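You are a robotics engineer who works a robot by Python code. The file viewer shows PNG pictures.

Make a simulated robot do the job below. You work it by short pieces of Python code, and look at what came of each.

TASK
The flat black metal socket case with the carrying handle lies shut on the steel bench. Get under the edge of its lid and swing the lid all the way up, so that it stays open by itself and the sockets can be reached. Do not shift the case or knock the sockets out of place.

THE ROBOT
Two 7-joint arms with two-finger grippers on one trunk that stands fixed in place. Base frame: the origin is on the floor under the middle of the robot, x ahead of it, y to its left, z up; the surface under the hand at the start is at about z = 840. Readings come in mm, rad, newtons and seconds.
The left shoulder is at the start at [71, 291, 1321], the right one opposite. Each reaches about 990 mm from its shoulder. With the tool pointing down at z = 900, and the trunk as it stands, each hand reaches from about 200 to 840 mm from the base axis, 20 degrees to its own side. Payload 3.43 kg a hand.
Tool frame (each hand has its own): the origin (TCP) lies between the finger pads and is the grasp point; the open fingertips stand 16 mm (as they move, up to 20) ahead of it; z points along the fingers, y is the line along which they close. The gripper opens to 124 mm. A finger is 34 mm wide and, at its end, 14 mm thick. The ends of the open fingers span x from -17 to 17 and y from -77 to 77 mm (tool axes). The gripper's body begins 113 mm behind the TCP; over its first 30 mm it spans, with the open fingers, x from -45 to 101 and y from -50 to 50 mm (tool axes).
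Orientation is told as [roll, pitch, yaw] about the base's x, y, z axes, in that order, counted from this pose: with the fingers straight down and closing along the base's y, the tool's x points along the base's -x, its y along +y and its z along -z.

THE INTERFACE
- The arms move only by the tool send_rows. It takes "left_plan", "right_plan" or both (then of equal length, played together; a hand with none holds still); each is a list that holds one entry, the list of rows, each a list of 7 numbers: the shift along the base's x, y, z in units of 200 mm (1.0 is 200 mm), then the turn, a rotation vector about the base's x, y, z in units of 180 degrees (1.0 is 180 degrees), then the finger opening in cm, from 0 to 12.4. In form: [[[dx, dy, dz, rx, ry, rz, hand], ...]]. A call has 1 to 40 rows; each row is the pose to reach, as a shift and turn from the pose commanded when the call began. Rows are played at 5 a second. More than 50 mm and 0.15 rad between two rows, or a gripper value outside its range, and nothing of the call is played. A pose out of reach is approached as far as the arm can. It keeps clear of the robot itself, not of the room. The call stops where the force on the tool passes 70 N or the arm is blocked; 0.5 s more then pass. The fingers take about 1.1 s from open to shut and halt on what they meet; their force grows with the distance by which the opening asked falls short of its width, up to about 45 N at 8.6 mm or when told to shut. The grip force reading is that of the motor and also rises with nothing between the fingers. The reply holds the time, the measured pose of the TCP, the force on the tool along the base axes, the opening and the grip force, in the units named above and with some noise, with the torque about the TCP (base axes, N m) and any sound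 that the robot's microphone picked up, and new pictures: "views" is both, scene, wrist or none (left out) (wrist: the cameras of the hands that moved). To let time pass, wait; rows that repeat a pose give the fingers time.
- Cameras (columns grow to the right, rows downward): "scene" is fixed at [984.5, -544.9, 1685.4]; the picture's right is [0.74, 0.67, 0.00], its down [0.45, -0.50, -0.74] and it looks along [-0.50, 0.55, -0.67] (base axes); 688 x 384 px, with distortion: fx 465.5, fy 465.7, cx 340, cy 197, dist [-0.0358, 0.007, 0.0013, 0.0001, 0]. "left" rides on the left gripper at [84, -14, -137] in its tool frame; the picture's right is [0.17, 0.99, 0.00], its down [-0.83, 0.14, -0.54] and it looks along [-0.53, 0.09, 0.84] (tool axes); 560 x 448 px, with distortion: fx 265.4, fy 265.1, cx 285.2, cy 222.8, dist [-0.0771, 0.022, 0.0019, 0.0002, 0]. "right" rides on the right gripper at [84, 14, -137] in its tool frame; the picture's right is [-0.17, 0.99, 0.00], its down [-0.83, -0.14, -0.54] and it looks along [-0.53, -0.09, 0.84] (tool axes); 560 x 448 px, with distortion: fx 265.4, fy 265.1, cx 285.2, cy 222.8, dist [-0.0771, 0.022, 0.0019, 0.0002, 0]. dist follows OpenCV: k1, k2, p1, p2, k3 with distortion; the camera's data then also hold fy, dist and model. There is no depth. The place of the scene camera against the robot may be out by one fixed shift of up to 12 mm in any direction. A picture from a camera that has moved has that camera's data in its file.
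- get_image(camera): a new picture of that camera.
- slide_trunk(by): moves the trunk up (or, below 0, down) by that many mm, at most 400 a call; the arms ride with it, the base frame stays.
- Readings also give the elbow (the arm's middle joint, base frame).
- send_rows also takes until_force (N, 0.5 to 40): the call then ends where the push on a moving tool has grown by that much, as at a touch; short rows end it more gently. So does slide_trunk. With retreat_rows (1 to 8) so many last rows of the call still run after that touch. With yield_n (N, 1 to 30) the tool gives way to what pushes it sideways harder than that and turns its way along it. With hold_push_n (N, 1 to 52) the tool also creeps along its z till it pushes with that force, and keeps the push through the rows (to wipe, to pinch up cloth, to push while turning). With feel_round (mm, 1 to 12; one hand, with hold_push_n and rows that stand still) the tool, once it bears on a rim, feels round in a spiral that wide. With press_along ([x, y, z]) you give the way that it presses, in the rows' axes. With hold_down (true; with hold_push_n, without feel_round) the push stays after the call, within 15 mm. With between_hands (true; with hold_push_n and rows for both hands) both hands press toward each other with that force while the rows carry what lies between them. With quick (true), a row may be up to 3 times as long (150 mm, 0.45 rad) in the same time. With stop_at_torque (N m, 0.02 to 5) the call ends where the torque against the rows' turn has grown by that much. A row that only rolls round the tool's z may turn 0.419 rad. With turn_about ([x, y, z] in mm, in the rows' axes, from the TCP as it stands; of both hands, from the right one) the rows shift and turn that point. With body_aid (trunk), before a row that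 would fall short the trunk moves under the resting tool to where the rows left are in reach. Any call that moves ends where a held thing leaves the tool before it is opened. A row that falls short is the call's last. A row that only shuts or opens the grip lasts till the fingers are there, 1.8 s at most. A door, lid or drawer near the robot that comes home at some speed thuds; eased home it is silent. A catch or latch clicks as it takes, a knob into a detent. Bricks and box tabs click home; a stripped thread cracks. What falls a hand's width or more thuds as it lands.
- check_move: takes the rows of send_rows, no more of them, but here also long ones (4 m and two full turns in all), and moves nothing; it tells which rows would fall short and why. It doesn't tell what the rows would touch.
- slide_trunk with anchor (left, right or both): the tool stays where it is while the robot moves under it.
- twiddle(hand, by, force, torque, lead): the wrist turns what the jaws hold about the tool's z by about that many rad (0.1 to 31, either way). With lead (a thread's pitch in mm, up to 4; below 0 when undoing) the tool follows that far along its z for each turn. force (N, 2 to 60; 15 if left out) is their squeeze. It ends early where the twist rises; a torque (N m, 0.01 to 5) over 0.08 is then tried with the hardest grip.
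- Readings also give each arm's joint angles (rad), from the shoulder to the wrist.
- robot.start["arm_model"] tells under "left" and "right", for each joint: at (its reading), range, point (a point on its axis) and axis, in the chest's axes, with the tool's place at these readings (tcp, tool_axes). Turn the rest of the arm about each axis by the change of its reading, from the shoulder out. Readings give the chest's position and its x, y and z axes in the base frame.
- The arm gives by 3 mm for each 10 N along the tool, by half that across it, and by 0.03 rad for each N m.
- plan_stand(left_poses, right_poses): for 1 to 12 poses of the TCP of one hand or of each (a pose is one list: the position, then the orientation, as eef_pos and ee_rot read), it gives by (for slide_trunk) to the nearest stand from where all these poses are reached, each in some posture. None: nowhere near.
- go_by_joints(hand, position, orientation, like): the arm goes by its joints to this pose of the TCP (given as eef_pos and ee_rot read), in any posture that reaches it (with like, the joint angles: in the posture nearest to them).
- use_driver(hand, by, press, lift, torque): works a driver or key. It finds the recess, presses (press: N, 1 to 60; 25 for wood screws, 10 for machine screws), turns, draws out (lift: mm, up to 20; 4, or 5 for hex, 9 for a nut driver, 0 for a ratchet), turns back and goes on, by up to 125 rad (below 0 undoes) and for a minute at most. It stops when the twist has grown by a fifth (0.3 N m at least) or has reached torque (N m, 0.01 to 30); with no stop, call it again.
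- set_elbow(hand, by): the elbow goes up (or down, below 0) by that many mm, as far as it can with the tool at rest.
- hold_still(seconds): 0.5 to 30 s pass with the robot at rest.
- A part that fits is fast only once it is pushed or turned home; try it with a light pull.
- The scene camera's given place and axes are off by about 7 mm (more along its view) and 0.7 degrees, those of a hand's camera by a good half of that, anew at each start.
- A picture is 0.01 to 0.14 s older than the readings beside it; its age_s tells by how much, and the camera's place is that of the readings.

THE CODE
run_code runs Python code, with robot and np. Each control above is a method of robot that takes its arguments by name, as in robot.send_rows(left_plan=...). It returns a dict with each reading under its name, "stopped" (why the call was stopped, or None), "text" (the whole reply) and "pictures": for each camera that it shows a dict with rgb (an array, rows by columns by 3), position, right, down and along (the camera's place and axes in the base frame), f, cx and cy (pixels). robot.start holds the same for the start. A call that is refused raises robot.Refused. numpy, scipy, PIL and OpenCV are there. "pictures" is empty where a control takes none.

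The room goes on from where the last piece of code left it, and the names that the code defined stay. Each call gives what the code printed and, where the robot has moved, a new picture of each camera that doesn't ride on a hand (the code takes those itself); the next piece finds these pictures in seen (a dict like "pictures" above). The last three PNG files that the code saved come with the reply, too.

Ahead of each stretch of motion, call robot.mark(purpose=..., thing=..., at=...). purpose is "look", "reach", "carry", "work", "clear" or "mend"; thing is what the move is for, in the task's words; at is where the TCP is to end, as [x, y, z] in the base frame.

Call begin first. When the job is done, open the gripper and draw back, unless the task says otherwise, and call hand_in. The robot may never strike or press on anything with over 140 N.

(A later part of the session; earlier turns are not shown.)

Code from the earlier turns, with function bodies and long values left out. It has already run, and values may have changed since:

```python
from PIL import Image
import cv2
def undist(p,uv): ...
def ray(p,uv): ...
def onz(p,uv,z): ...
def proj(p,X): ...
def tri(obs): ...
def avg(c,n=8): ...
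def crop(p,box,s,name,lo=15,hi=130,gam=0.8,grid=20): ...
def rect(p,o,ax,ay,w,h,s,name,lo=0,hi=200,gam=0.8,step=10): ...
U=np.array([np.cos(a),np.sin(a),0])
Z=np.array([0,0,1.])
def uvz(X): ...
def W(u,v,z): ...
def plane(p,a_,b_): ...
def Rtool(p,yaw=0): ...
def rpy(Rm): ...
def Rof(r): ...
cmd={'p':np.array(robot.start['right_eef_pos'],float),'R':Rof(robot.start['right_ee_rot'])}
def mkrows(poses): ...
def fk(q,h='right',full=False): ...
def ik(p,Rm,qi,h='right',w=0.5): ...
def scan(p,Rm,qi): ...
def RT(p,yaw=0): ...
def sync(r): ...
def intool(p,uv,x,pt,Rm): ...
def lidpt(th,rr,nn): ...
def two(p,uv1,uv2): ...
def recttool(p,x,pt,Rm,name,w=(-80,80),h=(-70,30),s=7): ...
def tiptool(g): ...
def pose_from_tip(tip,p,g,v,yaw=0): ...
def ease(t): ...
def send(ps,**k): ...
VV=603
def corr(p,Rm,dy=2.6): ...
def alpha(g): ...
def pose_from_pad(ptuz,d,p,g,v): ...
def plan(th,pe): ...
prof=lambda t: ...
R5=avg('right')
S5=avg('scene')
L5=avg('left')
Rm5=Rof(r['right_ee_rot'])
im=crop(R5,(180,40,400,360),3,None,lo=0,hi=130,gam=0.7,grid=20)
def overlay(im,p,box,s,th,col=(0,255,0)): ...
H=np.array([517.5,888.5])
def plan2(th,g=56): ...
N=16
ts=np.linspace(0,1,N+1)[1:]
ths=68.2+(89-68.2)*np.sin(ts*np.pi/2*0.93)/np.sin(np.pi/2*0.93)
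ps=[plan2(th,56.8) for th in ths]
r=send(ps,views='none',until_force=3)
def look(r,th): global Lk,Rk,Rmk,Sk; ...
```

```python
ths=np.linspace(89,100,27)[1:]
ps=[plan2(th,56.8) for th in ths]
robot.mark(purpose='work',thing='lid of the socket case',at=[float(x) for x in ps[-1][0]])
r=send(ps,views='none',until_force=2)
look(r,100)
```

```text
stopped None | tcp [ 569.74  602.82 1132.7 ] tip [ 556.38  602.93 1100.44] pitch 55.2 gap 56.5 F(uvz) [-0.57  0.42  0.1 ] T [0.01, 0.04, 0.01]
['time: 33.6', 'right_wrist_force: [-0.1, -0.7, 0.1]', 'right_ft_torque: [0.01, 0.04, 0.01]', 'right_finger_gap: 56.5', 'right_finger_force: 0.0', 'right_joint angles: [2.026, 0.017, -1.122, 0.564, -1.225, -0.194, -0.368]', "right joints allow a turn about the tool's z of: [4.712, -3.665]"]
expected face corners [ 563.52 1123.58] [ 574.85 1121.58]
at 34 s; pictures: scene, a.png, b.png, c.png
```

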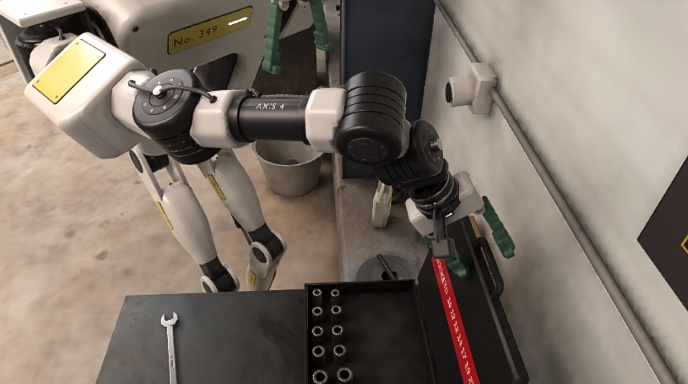

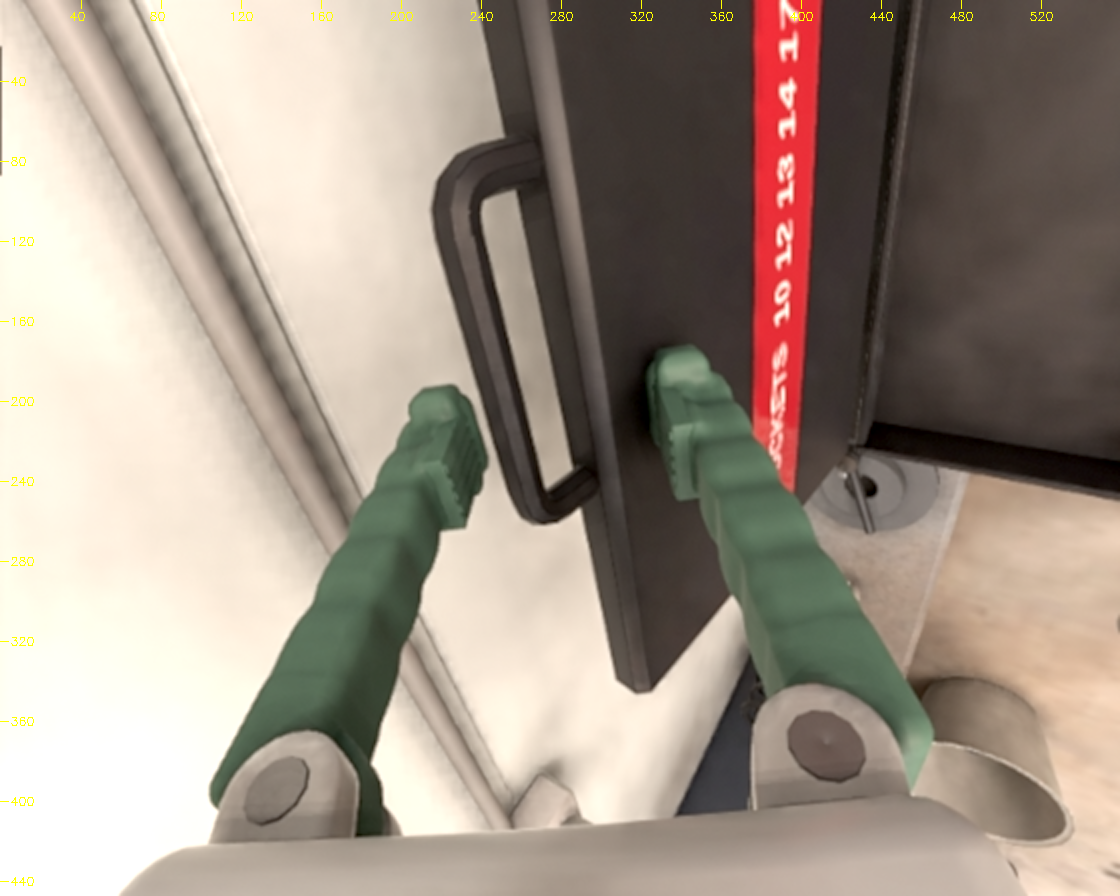

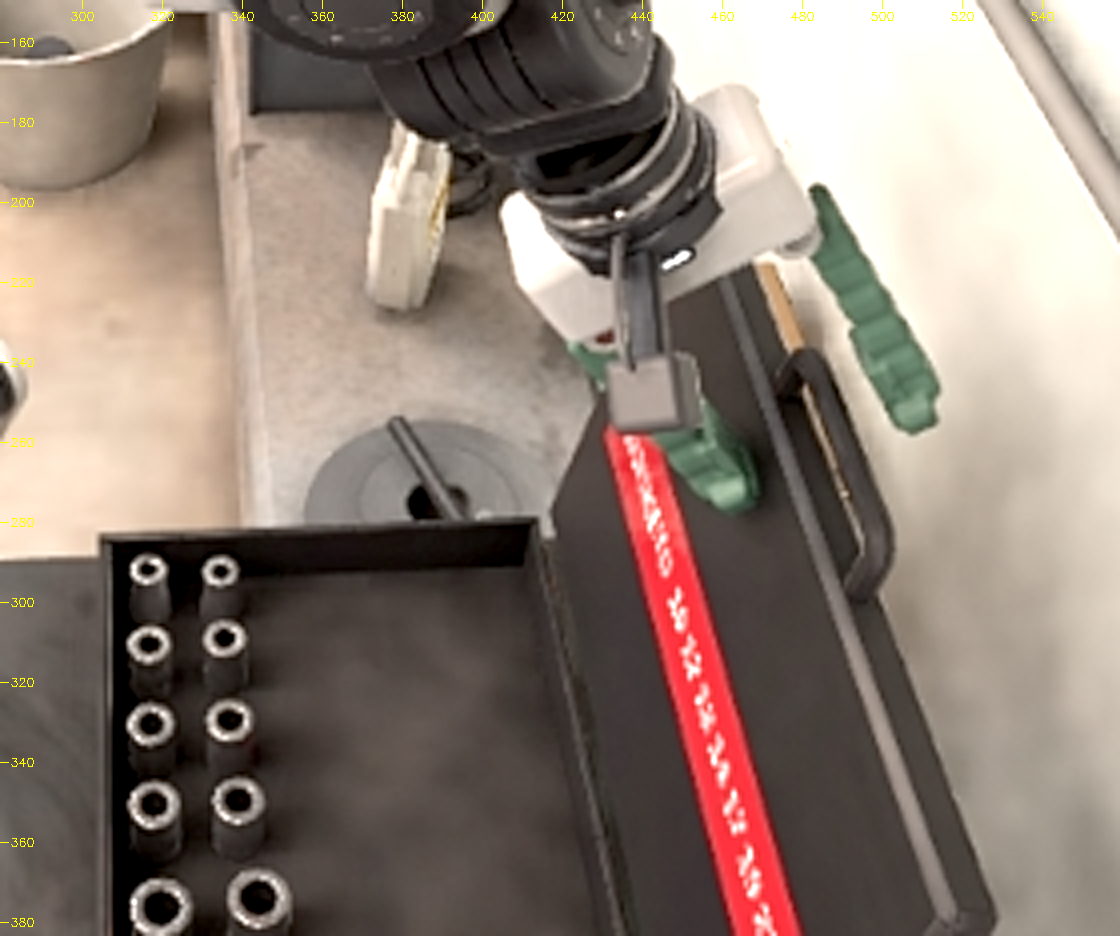

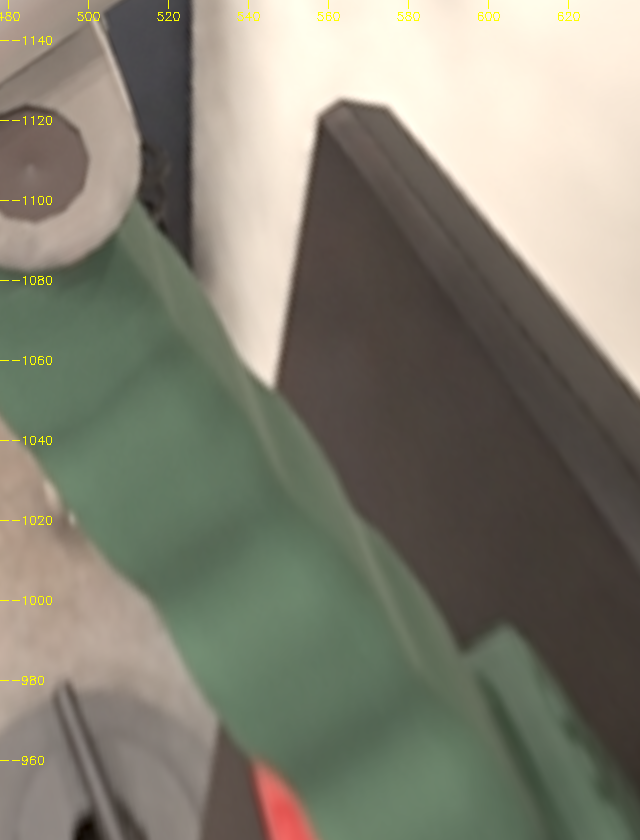

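```python
def plan3(th,g=56.8):
    p=np.interp(th,[100,112,130],[55,51,45])
    return pose_from_tip(lidpt(th,np.interp(th,[100,110],[215,219]),1.7),p,g,VV)
print(robot.check_move(right_plan=[mkrows([plan3(th) for th in range(102,131,2)])])['text'])
ths=np.linspace(100,113,33)[1:]
ps=[plan3(th) for th in ths]
c=robot.check_move(right_plan=[mkrows(ps)])['text'];print(c)
if c.startswith('every'):
    robot.mark(purpose='work',thing='lid of the socket case',at=[float(x) for x in ps[-1][0]])
    r=send(ps,views='none',until_force=2)
    tp=uvz(np.array(r['right_eef_pos'])+Rof(r['right_ee_rot'])@tiptool(r['right_finger_gap']))
    thn=np.rad2deg(np.arctan2(tp[2]-H[1],H[0]-tp[0]))-0.45;print('angle',thn)
    look(r,thn)
```

```text
every row is in reach
every row is in reach
stopped stopped in row 32 (right hand): the force on the tool changed by as much as was asked; the commanded pose now lies on the row's line, as far along as the tool got | tcp [ 613.93  603.33 1123.3 ] tip [ 603.1   603.41 1090.11] pitch 50.8 gap 56.5 F(uvz) [-1.48 -0.22 -0.2 ] T [0.05, -0.05, 0.02]
['time: 40.8', 'right_wrist_force: [-1.2, -0.9, -0.2]', 'right_ft_torque: [0.05, -0.05, 0.02]', 'right_finger_gap: 56.5', 'right_finger_force: 0.5', 'right_joint angles: [2.098, -0.152, -1.461, 0.255, -1.033, 0.175, -0.346]', "right joints allow a turn about the tool's z of: [3.316, -3.665]", "stopped in row 32 (right hand): the force on the tool changed by as much as was asked; the commanded pose now lies on the row's line, as far along as the tool got"]
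angle 112.55528646571375
expected face corners [ 613.52 1107.95] [ 624.14 1103.54]
at 41 s; pictures: scene, a.png, b.png, c.png
```

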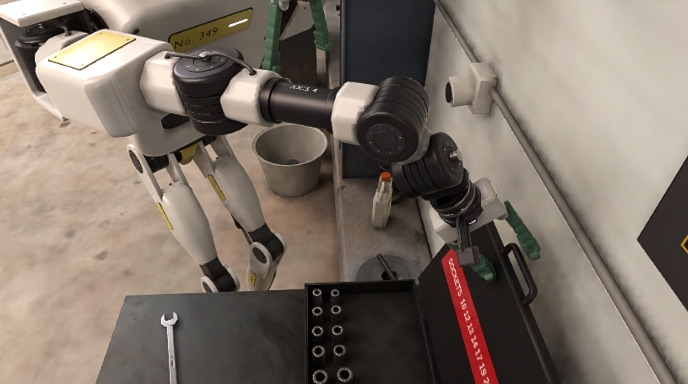

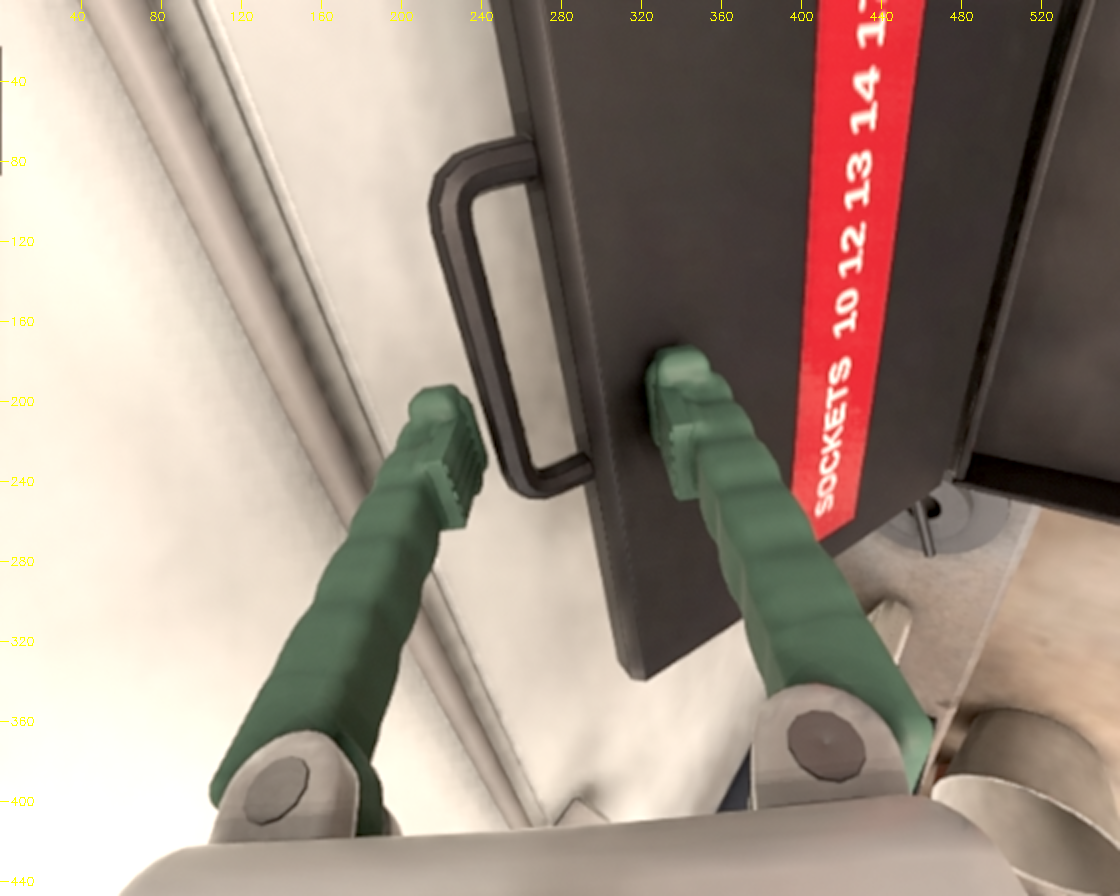

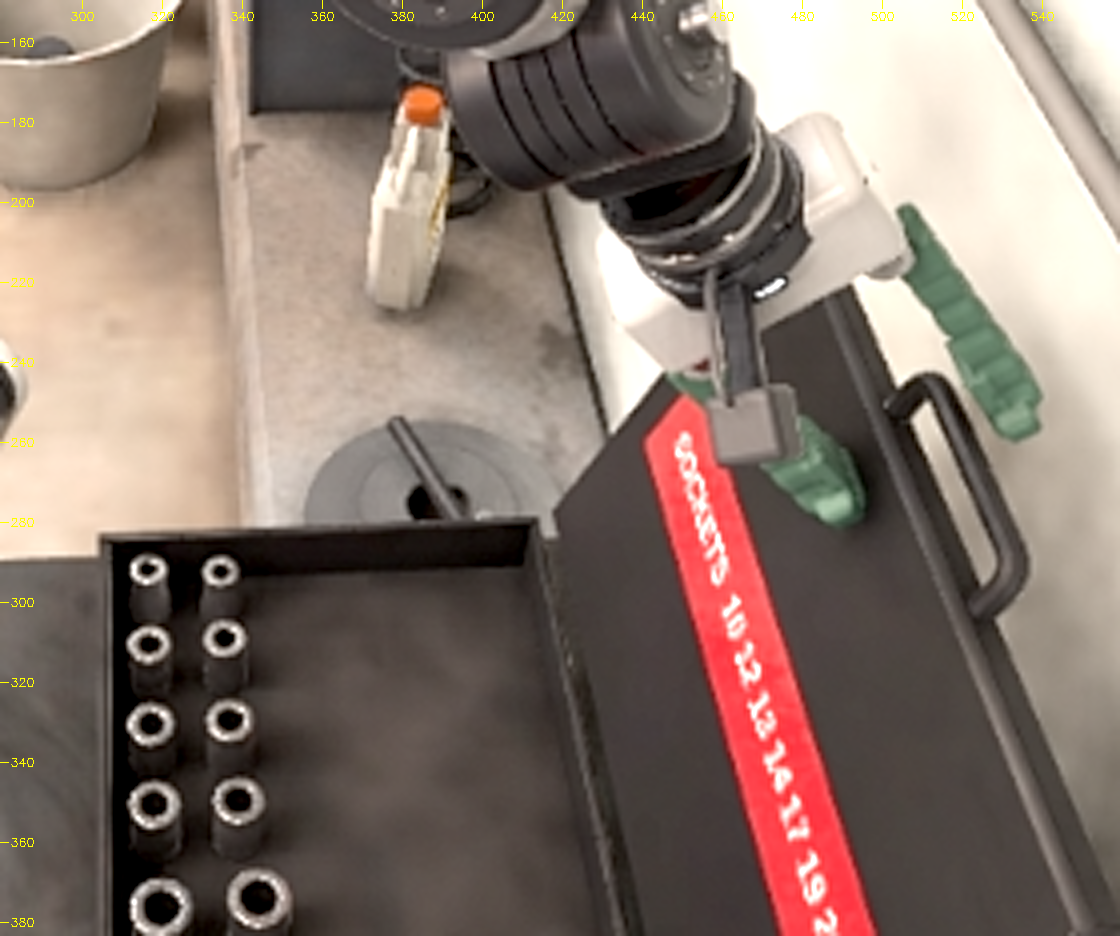

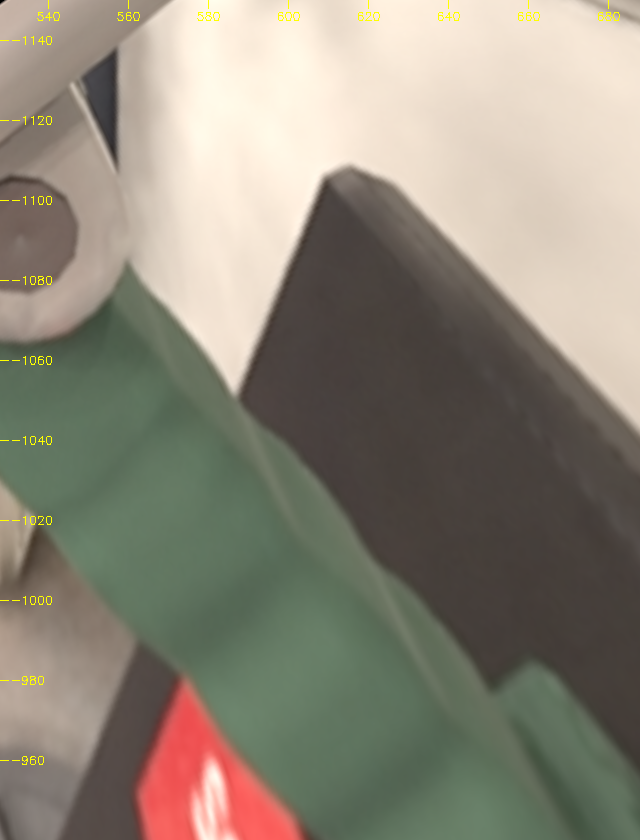

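```python
h=robot.hold_still(seconds=1.0)
print([l for l in h['text'].split('\n') if 'right' in l or 'mean' in l or 'sound' in l])
F=uvz(h['right_wrist_force']);t=np.deg2rad(thn)
print(F,'along n',F[0]*np.sin(t)+F[2]*np.cos(t))
```

```text
['left_mean force: [-0.23, 0.07, -0.13]', 'right_eef_pos: [860.7, 10.6, 1123.4]', 'right_ee_rot: [-0.685, 0.002, 2.363]', 'right_wrist_force: [-0.8, -1.2, -0.2]', 'right_mean force: [-0.69, -0.44, 0.14]', 'right_ft_torque: [0.0, 0.03, -0.03]', 'right_finger_gap: 56.5', 'right_finger_force: 0.2', 'right_joint angles: [2.098, -0.152, -1.461, 0.255, -1.033, 0.175, -0.346]', 'right_elbow: [443.3, -198.5, 1353.5]']
[-1.42  0.28 -0.2 ] along n -1.2302290224159935
at 42 s; pictures: scene
```

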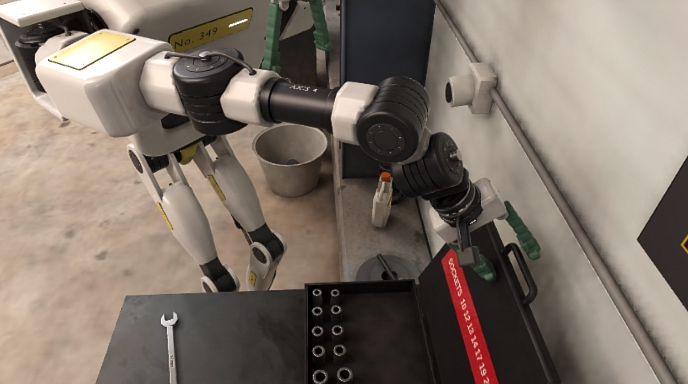

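```python
ths=thn+0.2*np.arange(1,21)
ps=[plan3(th) for th in ths]
print(uvz(cmd['p']),uvz(ps[0][0]))
c=robot.check_move(right_plan=[mkrows(ps)])['text'];print(c)
if c.startswith('every'):
    robot.mark(purpose='work',thing='lid of the socket case',at=[float(x) for x in ps[-1][0]])
    r=send(ps,views='none',until_force=2)
    tp=uvz(np.array(r['right_eef_pos'])+Rof(r['right_ee_rot'])@tiptool(r['right_finger_gap']))
    thn2=np.rad2deg(np.arctan2(tp[2]-H[1],H[0]-tp[0]))-0.45;print('angle',thn2)
    look(r,thn2)
```

```text
[ 613.93  603.33 1123.3 ] [ 614.72  603.   1123.1 ]
every row is in reach
stopped stopped in row 3 (right hand): the force on the tool changed by as much as was asked; the commanded pose now lies on the row's line, as far along as the tool got | tcp [ 614.08  601.92 1123.1 ] tip [ 603.24  602.02 1089.91] pitch 50.8 gap 56.5 F(uvz) [-0.63 -0.5   0.5 ] T [-0.03, -0.01, -0.02]
['time: 42.8', 'right_wrist_force: [-0.8, -0.1, 0.5]', 'right_ft_torque: [-0.03, -0.01, -0.02]', 'right_finger_gap: 56.5', 'right_finger_force: 0.0', 'right_joint angles: [2.096, -0.138, -1.475, 0.29, -1.025, 0.175, -0.319]', "right joints allow a turn about the tool's z of: [3.316, -3.665]", "stopped in row 3 (right hand): the force on the tool changed by as much as was asked; the commanded pose now lies on the row's line, as far along as the tool got"]
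angle 112.61105124372847
expected face corners [ 613.74 1107.86] [ 624.35 1103.44]
at 43 s; pictures: scene, a.png, b.png, c.png
```

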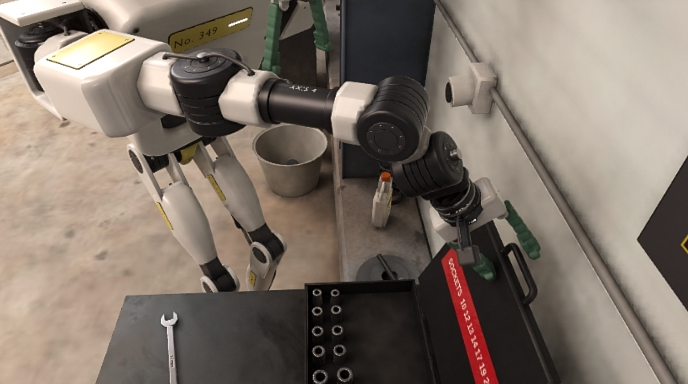

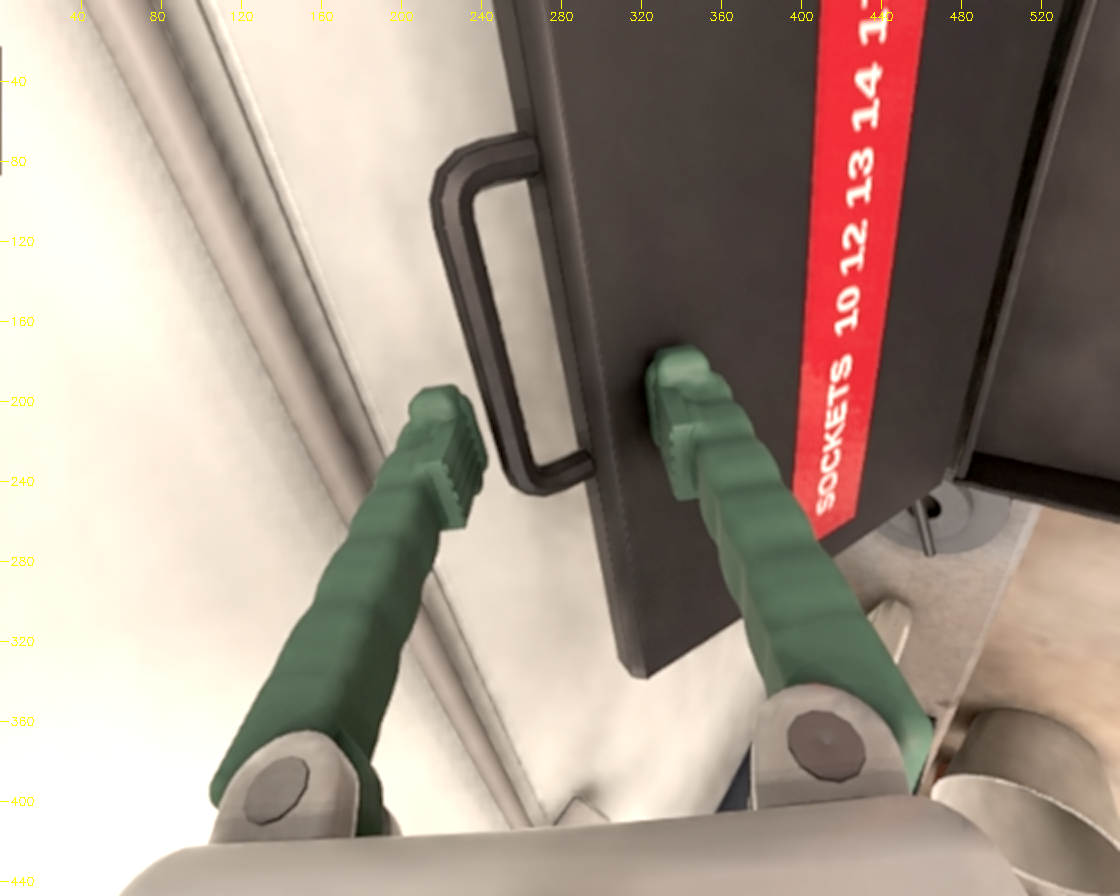

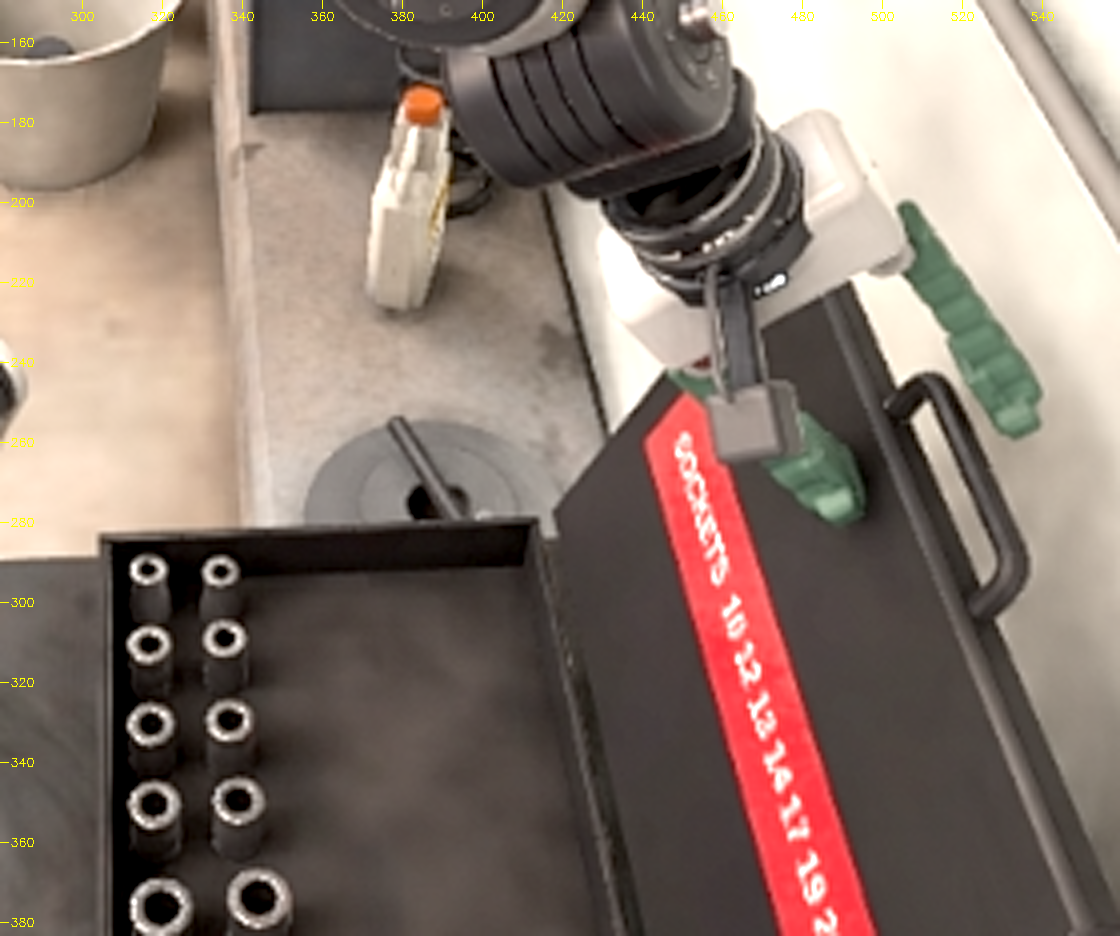

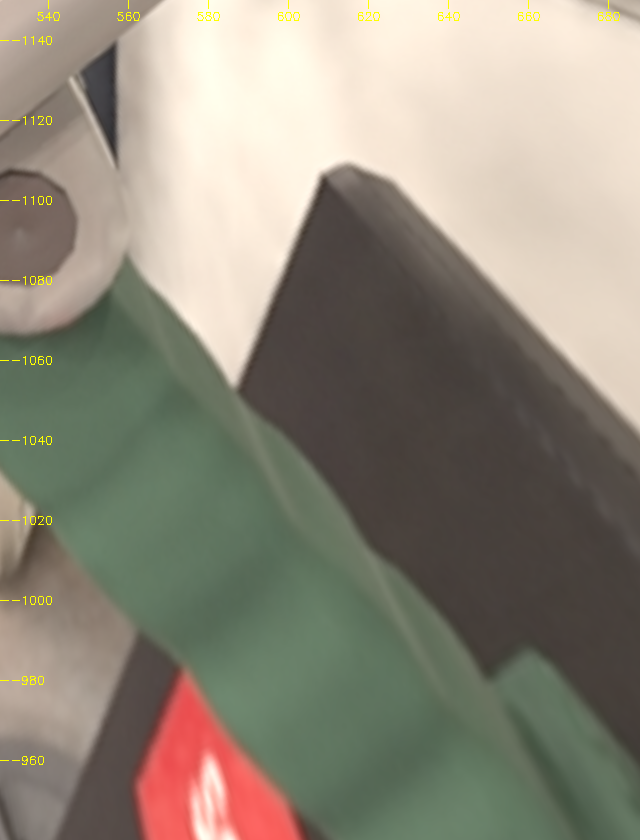

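```python
p0=cmd['p'].copy(); zt=cmd['R'][:,2]
p1=p0-70*zt; p2=W(410,590,1225)
N=14;ps=[]
for i in range(1,N+1):
    t=ease(i/N)
    p_=(1-t)**2*p0+2*t*(1-t)*p1+t*t*p2
    ps.append((p_,RT(50.8+(35-50.8)*t**1.5),56.8+(124-56.8)*np.clip((i-1)/8,0,1)))
tt=np.deg2rad(112.6)
def inlid(X):
    d=uvz(X)[[0,2]]-H; return np.array([-d[0]*np.cos(tt)+d[1]*np.sin(tt),d[0]*np.sin(tt)+d[1]*np.cos(tt)]).round(1)
for p_,R_,g in ps: print(uvz(p_).round(),round(g),'low',inlid(p_+R_@tiptool(g)),'up',inlid(p_+R_@(tiptool(g)*[1,-1,1])))
c=robot.check_move(right_plan=[mkrows(ps)])['text'];print(c)
if c.startswith('every'):
    robot.mark(purpose='clear',thing='lid of the socket case',at=[float(x) for x in ps[-1][0]])
    r=send(ps,views='none')
    Rk=avg('right');Sk=avg('scene');Lk=avg('left');Rmk=Rof(r['right_ee_rot'])
    crop(Rk,(0,0,560,448),2,'a.png',lo=5,hi=180,gam=0.7,grid=40);
    crop(Sk,(280,150,560,384),4,'b.png',lo=5,hi=150,gam=0.7,grid=20);
    crop(Lk,(20,120,320,380),4,'c.png',lo=5,hi=150,gam=0.7,grid=20);
```

```text
[ 613.  602. 1125.] 57 low [219.7  -0.1] up [271.8  27.8]
[ 609.  602. 1129.] 65 low [218.3  -7.3] up [278.2  24.5]
[ 602.  602. 1136.] 74 low [218.1 -17.9] up [286.   17.5]
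[ 592.  601. 1144.] 82 low [218.3 -32. ] up [294.4   6.4]
[ 578.  601. 1154.] 90 low [218.3 -49.6] up [303.   -8.8]
[ 561.  600. 1165.] 99 low [217.7 -70.5] up [311.3 -28.2]
[ 541.  599. 1176.] 107 low [216.  -94.2] up [318.9 -51.3]
[ 518.  598. 1186.] 116 low [ 213.1 -120. ] up [325.6 -77.4]
[ 493.  596. 1197.] 124 low [ 209.1 -146.8] up [ 331.3 -105.2]
[ 469.  594. 1206.] 124 low [ 208.  -170.7] up [ 331.5 -133.3]
[ 446.  593. 1214.] 124 low [ 206.4 -192.7] up [ 331. -159.]
[ 427.  591. 1220.] 124 low [ 204.8 -210.7] up [ 330.1 -180.1]
[ 415.  590. 1224.] 124 low [ 203.5 -222.8] up [ 329.3 -194.4]
[ 410.  590. 1225.] 124 low [ 203.  -227.2] up [ 329.  -199.5]
every row is in reach
stopped None | tcp [ 409.27  589.53 1225.5 ] tip [ 385.25  589.14 1163.66] pitch 34.8 gap 124.0 F(uvz) [0.57 0.   0.2 ] T [0.01, 0.01, -0.03]
['time: 46.0', 'right_wrist_force: [0.4, 0.4, 0.2]', 'right_ft_torque: [0.01, 0.01, -0.03]', 'right_finger_gap: 124.0', 'right_finger_force: 0.0', 'right_joint angles: [1.862, 0.702, -1.009, 1.778, -1.096, -0.23, 0.138]', "right joints allow a turn about the tool's z of: [2.967, -3.316]"]
at 46 s; pictures: scene, a.png, b.png, c.png
```

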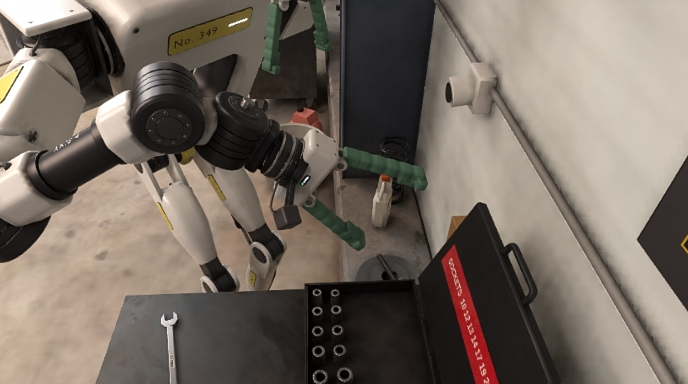

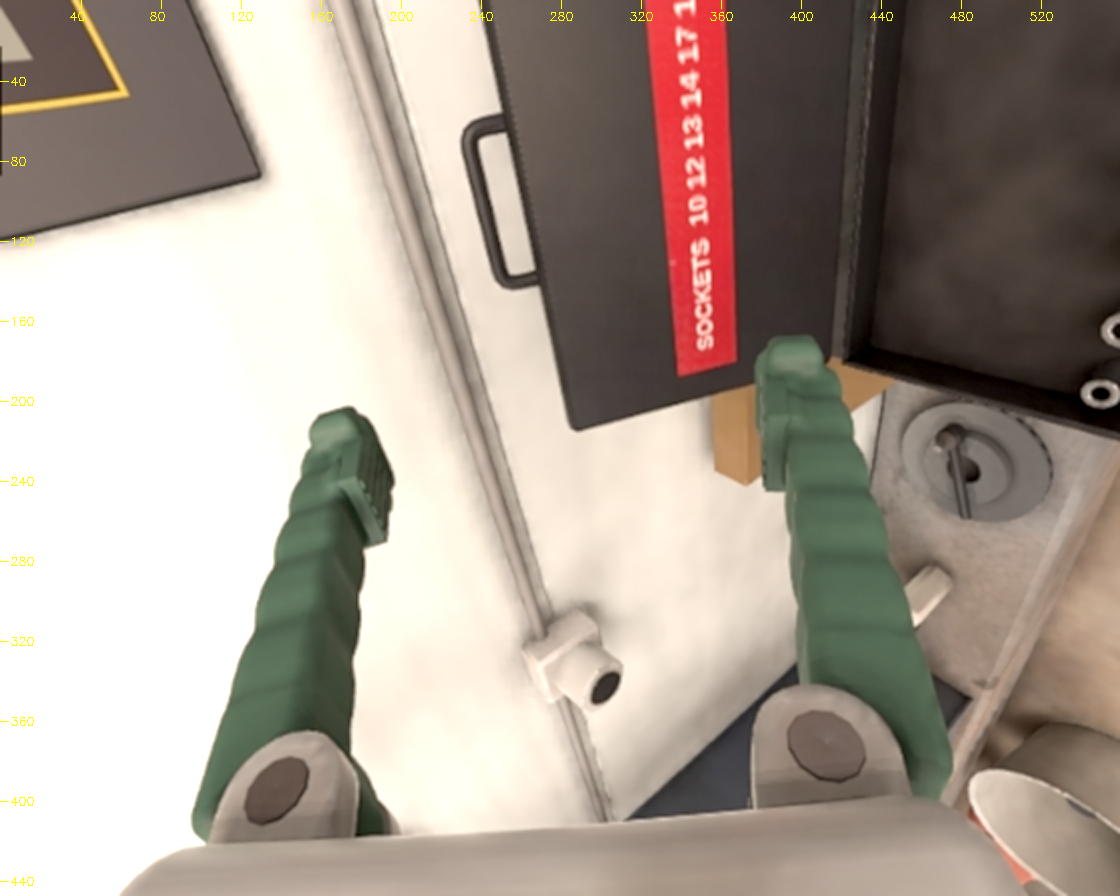

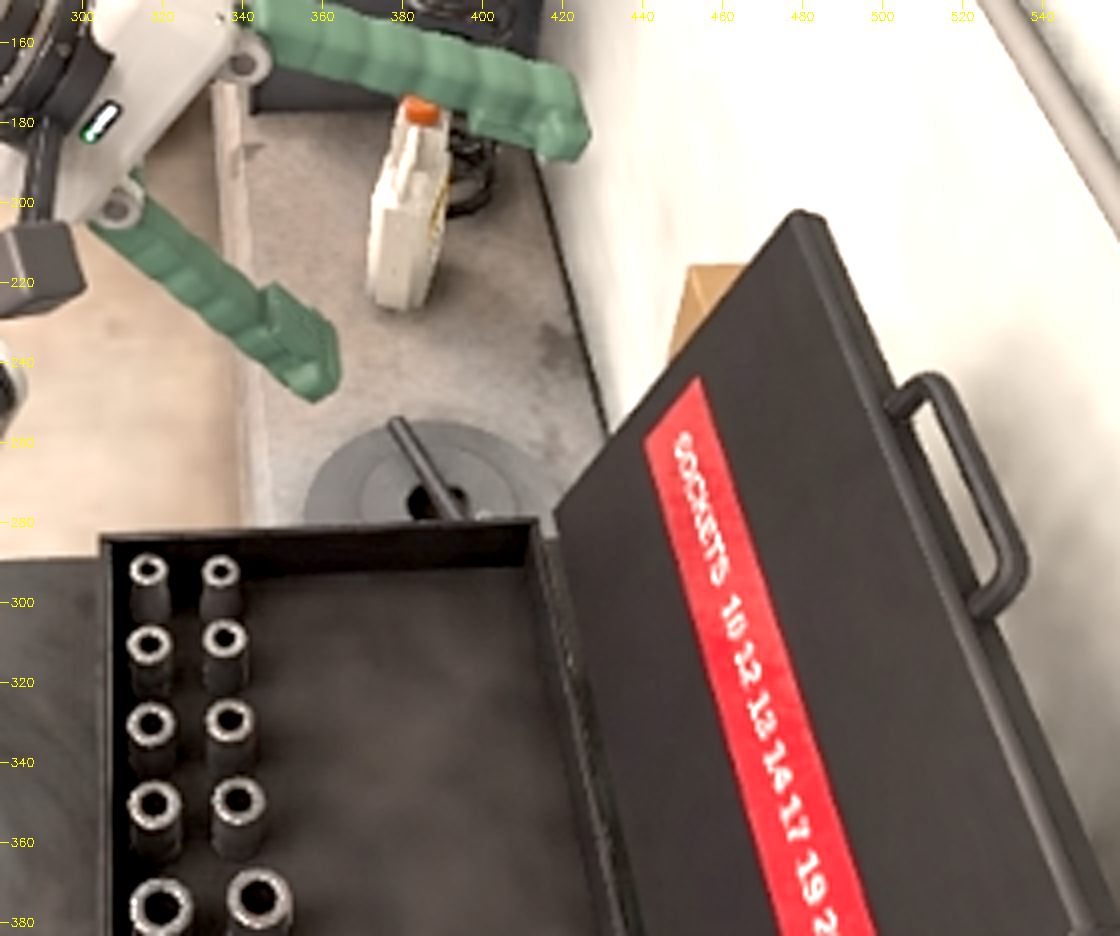

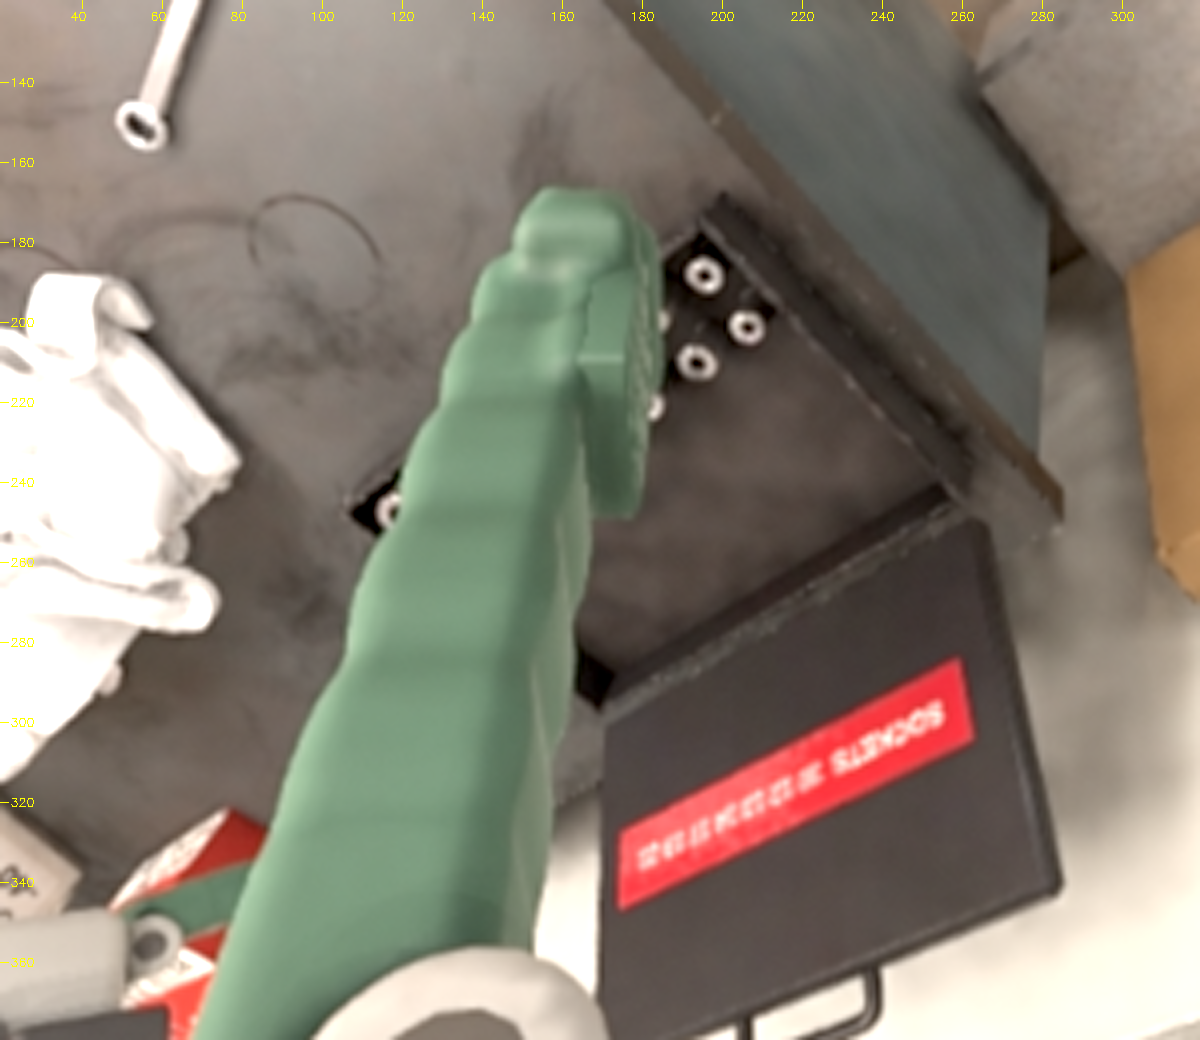

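Request:
hand_in()

```text
Handed in.
```

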